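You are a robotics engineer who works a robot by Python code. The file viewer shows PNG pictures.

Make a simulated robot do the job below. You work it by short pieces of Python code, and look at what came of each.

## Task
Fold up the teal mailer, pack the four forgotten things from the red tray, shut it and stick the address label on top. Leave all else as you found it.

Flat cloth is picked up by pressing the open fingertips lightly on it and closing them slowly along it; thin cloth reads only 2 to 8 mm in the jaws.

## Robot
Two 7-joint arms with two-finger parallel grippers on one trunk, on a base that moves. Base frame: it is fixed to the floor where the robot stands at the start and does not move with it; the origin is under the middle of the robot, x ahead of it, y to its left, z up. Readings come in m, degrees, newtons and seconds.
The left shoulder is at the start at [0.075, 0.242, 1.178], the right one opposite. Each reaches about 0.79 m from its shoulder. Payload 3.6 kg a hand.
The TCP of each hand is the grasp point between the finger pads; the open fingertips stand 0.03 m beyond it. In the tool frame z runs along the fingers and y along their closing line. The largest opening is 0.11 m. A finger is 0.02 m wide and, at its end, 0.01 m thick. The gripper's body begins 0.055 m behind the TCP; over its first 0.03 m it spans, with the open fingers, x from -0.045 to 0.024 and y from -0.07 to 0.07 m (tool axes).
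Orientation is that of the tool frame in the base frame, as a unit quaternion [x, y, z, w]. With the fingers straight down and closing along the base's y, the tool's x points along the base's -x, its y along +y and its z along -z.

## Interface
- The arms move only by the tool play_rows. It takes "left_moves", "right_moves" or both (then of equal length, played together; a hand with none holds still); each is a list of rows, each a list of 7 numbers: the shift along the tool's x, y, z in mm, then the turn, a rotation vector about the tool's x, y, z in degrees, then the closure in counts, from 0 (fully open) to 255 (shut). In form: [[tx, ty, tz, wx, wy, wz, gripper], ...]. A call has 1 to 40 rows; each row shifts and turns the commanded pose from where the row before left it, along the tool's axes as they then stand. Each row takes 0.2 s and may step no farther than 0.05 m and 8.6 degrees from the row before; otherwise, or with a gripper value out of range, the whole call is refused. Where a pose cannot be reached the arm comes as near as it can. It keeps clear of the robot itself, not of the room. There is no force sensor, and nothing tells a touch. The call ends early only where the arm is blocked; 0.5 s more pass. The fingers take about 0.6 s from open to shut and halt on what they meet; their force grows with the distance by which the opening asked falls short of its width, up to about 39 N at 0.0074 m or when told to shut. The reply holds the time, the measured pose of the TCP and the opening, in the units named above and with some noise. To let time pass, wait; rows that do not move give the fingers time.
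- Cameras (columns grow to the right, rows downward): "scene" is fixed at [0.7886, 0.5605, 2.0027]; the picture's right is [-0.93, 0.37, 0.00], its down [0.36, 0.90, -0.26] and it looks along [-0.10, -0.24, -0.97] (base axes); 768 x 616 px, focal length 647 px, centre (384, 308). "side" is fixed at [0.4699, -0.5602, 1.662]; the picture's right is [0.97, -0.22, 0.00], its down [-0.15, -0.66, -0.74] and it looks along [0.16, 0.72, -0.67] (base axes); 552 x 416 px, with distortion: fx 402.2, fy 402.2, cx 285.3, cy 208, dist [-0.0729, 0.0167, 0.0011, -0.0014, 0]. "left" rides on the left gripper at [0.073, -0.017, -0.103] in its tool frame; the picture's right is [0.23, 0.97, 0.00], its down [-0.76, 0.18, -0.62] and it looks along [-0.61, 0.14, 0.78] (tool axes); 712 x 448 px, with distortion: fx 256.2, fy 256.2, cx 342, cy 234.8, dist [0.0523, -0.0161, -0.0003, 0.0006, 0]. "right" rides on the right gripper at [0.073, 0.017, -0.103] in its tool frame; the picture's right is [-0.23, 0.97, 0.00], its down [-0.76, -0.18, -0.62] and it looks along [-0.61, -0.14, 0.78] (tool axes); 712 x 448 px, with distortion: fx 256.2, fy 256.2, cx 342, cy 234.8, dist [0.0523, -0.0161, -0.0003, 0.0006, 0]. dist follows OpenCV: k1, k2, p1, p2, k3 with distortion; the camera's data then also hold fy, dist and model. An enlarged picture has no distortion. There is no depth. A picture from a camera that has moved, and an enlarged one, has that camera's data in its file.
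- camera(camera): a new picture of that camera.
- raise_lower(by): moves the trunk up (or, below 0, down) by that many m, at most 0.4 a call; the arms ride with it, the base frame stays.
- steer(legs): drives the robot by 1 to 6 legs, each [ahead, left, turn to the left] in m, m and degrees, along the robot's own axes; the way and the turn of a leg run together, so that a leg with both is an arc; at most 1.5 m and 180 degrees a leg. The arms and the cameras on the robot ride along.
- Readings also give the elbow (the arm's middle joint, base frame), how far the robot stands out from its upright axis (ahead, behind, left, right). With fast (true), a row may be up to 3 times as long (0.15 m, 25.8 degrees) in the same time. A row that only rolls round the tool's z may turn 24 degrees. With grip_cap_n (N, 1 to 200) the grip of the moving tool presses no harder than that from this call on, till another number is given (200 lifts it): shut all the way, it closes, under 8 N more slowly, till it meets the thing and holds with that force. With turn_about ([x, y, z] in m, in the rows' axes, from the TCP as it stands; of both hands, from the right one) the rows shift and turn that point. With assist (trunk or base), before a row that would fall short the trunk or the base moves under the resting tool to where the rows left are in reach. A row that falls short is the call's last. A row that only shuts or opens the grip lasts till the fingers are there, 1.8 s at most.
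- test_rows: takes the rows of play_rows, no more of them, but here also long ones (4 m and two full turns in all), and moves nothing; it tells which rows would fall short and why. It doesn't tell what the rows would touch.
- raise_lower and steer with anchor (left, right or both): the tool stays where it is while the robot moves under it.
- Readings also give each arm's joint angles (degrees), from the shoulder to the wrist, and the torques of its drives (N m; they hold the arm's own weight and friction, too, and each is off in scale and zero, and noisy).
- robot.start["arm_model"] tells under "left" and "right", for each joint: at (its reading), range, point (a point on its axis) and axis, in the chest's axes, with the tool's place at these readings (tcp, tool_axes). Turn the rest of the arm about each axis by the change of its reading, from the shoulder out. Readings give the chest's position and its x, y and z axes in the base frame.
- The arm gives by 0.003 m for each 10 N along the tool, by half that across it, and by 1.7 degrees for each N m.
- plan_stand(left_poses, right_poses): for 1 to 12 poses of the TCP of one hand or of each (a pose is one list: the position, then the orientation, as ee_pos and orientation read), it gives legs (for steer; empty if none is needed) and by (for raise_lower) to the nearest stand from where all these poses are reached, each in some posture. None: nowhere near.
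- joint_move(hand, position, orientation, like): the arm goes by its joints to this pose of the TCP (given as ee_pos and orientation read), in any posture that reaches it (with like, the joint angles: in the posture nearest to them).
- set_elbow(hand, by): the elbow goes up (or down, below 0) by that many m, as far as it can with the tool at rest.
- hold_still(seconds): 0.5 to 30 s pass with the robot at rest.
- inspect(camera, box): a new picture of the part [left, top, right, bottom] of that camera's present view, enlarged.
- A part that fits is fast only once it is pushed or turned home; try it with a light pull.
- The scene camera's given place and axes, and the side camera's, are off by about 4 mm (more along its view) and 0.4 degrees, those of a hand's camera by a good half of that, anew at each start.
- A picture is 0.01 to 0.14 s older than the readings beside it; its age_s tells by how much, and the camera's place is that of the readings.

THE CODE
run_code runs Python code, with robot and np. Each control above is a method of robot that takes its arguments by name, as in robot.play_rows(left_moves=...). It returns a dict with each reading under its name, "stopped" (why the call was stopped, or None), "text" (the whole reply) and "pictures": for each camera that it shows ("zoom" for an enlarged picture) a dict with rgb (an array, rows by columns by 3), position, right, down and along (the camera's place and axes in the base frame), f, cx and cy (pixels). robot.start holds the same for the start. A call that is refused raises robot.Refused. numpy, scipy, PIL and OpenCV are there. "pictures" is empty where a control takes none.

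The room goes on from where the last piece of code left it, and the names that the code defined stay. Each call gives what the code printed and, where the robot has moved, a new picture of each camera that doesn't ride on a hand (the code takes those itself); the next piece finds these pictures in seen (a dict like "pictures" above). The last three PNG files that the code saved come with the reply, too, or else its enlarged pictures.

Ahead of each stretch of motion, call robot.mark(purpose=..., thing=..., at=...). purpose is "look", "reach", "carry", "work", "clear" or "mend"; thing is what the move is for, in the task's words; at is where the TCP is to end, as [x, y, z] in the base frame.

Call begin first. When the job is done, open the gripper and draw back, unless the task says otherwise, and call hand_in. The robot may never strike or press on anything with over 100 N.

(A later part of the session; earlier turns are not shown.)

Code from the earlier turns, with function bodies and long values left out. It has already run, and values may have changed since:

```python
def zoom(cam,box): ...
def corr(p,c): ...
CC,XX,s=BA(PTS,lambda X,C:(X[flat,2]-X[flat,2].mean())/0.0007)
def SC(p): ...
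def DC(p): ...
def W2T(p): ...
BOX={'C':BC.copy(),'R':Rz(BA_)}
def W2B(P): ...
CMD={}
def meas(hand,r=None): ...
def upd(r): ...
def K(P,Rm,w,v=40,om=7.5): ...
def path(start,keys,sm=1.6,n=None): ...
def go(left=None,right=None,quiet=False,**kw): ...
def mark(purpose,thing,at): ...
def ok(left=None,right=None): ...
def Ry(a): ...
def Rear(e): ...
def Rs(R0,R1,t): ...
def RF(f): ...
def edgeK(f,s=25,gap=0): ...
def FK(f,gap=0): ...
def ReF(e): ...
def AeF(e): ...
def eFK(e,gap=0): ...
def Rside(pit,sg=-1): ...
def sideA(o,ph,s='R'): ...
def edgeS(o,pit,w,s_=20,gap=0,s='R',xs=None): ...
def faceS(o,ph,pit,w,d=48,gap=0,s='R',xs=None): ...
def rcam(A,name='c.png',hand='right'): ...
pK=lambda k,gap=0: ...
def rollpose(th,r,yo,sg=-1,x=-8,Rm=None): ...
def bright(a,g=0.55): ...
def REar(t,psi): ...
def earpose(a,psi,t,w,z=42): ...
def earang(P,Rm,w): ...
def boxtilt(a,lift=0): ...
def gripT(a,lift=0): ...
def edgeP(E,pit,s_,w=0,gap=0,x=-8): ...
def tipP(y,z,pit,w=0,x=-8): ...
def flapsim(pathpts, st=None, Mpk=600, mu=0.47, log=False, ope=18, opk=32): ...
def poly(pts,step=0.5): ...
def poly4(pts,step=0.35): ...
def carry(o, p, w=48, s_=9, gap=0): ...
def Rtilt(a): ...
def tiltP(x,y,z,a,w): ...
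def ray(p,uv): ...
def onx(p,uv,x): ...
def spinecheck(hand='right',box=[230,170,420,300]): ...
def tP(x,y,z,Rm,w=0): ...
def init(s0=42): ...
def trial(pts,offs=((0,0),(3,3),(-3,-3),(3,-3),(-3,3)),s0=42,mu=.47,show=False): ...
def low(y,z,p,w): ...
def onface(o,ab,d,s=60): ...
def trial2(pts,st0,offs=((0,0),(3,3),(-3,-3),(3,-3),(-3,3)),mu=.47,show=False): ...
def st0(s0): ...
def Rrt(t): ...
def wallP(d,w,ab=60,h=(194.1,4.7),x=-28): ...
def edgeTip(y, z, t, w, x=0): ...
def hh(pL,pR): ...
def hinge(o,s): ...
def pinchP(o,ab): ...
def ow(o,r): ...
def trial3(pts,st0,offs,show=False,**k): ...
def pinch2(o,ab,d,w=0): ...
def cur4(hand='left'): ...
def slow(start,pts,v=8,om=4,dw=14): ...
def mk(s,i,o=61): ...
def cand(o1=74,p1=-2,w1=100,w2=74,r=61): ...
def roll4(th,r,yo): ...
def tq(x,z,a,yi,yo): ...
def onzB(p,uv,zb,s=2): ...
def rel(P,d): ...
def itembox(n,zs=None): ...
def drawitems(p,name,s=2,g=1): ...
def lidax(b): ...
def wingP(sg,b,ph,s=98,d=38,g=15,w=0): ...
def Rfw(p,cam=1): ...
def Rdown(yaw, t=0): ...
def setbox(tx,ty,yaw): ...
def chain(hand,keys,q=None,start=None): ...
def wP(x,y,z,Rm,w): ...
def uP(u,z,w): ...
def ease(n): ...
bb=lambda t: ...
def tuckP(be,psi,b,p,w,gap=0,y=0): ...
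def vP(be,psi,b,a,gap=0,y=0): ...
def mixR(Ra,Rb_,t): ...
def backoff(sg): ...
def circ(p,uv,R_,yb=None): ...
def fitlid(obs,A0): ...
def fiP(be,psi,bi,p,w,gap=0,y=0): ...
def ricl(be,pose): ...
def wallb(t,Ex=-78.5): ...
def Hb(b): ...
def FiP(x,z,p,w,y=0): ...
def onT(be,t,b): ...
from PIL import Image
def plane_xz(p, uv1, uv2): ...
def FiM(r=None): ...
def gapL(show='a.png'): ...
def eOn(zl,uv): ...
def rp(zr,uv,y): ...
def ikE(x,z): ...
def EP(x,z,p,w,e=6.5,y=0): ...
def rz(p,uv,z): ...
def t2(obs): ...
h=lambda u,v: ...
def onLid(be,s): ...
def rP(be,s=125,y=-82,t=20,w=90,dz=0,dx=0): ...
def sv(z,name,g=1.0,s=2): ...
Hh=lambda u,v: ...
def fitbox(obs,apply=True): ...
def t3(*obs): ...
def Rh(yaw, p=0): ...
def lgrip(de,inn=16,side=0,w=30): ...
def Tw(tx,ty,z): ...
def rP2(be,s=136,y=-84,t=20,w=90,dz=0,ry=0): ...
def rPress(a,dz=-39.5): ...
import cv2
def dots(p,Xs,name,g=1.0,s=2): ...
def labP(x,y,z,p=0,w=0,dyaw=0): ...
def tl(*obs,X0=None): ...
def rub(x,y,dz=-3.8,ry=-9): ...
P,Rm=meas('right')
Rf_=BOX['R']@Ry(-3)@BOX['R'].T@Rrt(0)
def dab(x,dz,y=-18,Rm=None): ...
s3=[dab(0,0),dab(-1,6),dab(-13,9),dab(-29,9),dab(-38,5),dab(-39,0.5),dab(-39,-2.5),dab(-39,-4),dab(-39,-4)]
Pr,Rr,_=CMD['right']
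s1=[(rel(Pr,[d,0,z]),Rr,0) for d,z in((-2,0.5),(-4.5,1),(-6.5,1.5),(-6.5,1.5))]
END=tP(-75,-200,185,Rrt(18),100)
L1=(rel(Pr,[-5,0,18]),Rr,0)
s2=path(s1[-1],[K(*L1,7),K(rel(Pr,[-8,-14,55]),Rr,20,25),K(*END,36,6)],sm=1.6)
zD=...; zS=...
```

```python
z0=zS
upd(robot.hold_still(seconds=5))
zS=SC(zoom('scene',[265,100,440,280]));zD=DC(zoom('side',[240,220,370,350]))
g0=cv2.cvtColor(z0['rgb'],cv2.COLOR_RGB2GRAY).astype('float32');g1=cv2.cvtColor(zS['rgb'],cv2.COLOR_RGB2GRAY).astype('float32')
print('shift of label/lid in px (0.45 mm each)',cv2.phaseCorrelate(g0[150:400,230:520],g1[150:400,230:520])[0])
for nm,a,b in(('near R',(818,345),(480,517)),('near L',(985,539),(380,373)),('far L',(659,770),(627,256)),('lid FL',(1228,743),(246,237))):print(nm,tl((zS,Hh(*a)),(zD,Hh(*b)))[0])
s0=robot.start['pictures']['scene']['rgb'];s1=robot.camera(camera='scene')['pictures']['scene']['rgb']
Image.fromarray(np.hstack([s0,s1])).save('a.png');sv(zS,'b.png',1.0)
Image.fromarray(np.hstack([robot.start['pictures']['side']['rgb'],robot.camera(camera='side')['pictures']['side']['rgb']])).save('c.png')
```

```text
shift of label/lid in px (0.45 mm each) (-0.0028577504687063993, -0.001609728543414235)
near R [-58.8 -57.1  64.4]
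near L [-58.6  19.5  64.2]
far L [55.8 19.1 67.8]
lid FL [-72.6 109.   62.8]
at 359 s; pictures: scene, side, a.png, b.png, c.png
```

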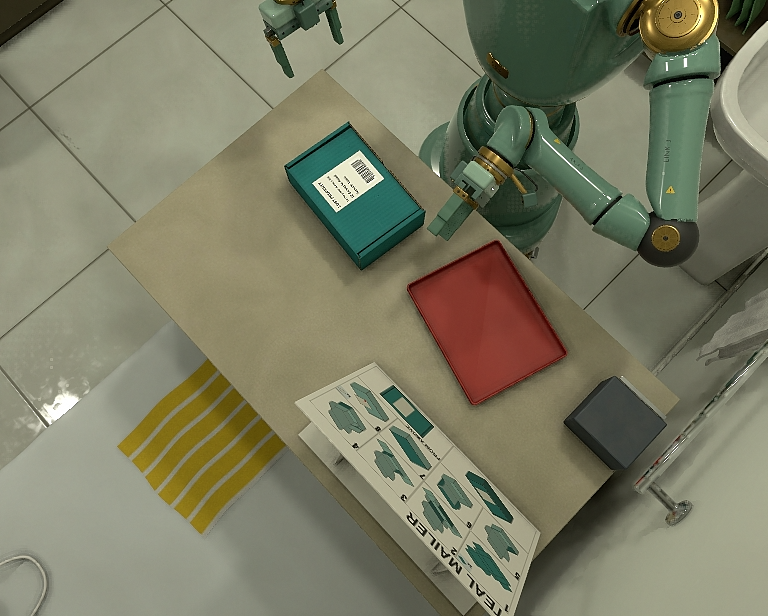

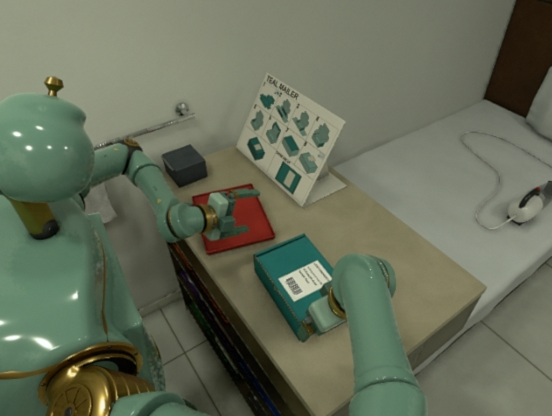

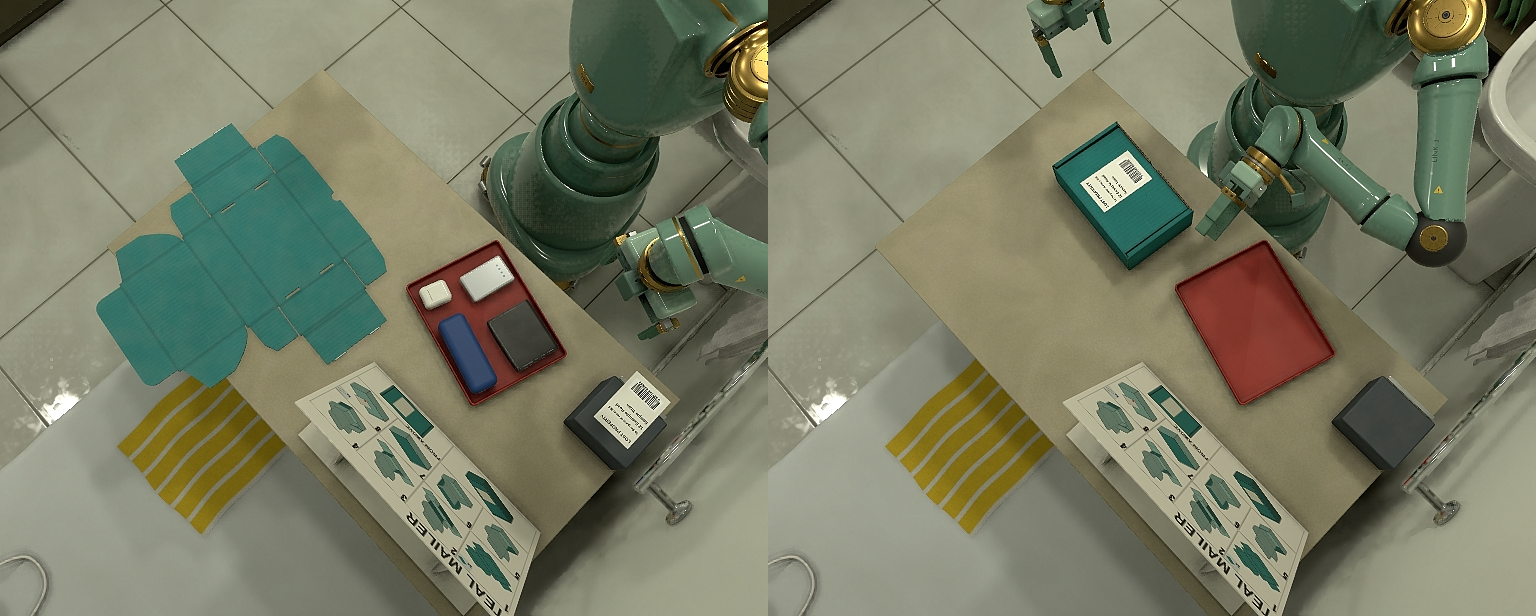

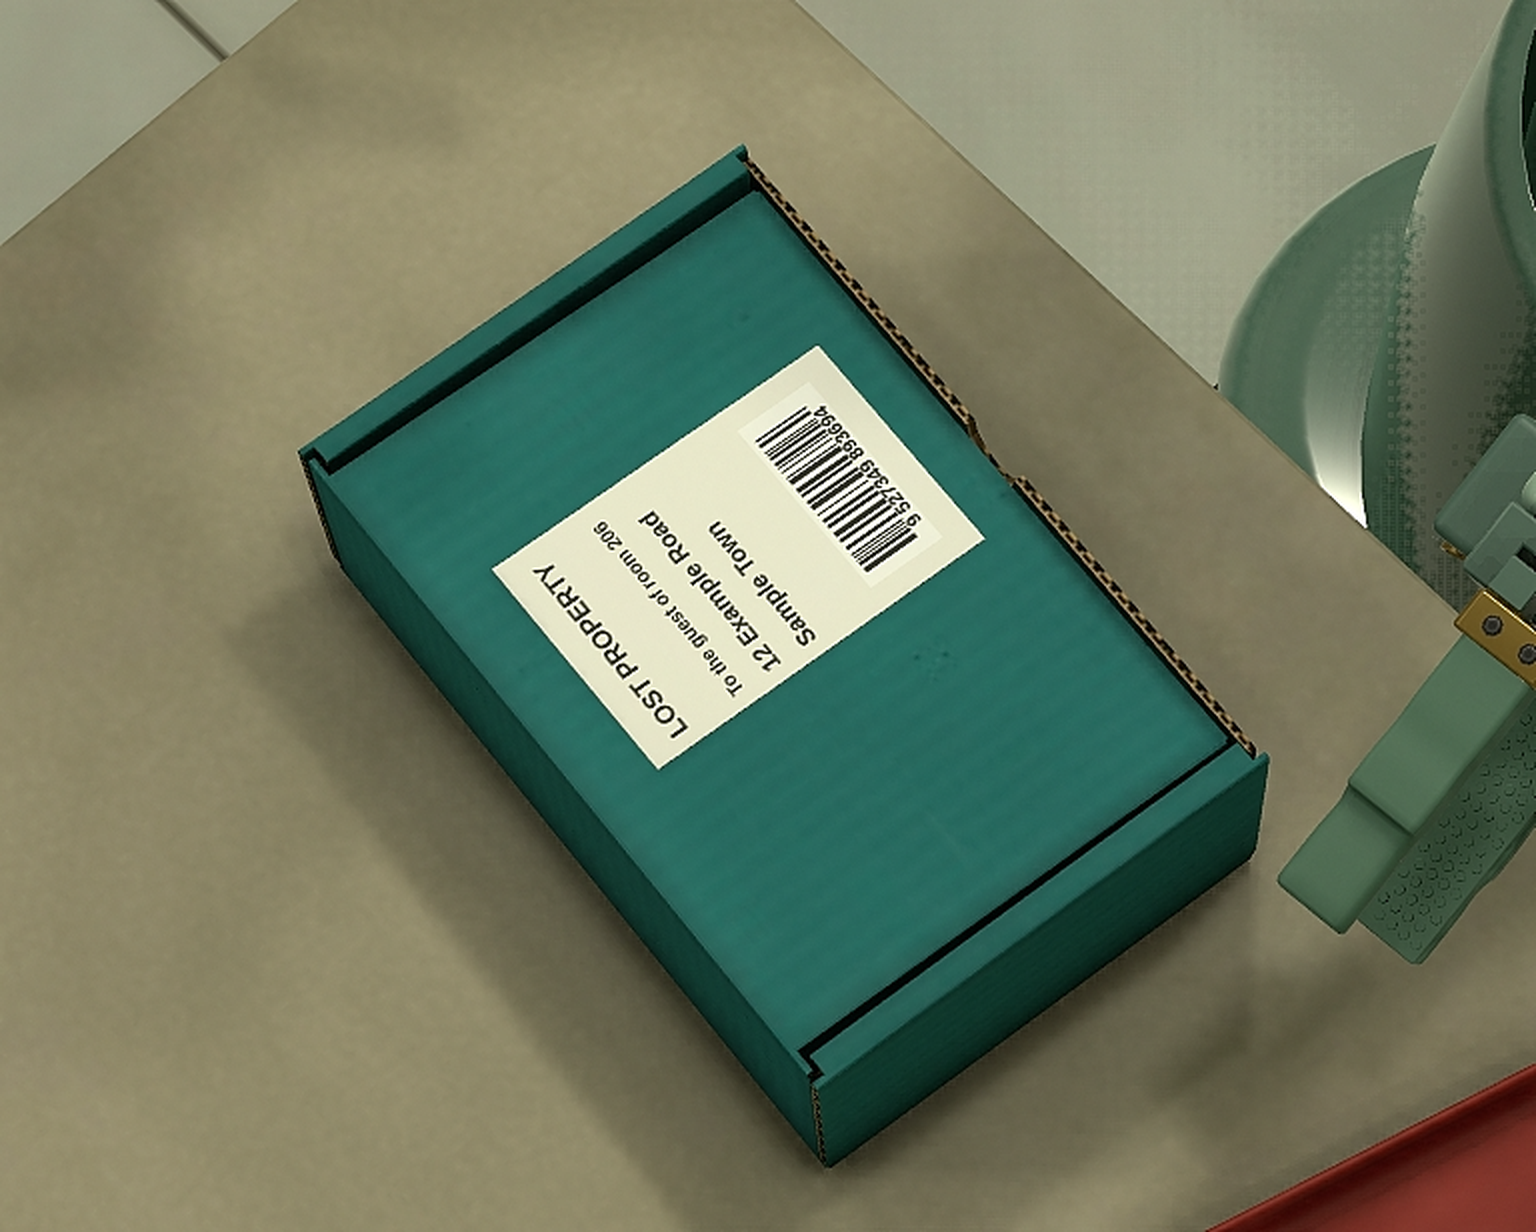

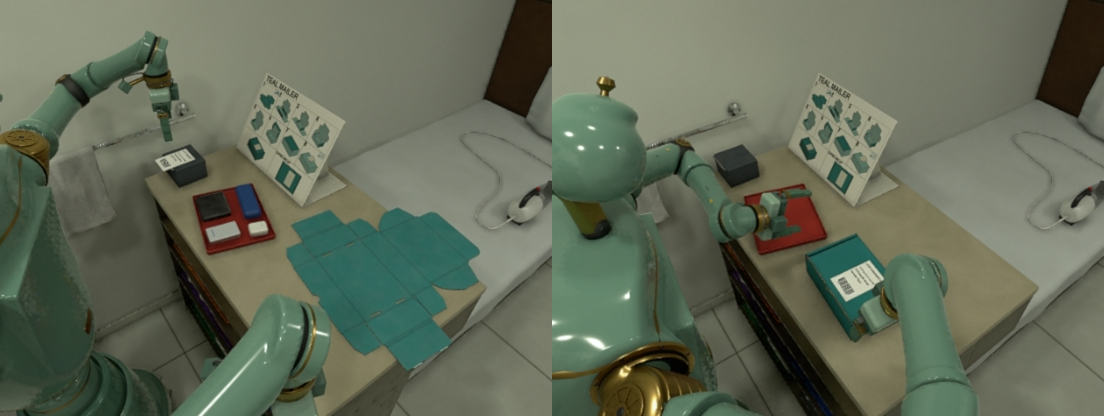

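Request:
hand_in()

```text
Handed in.
```

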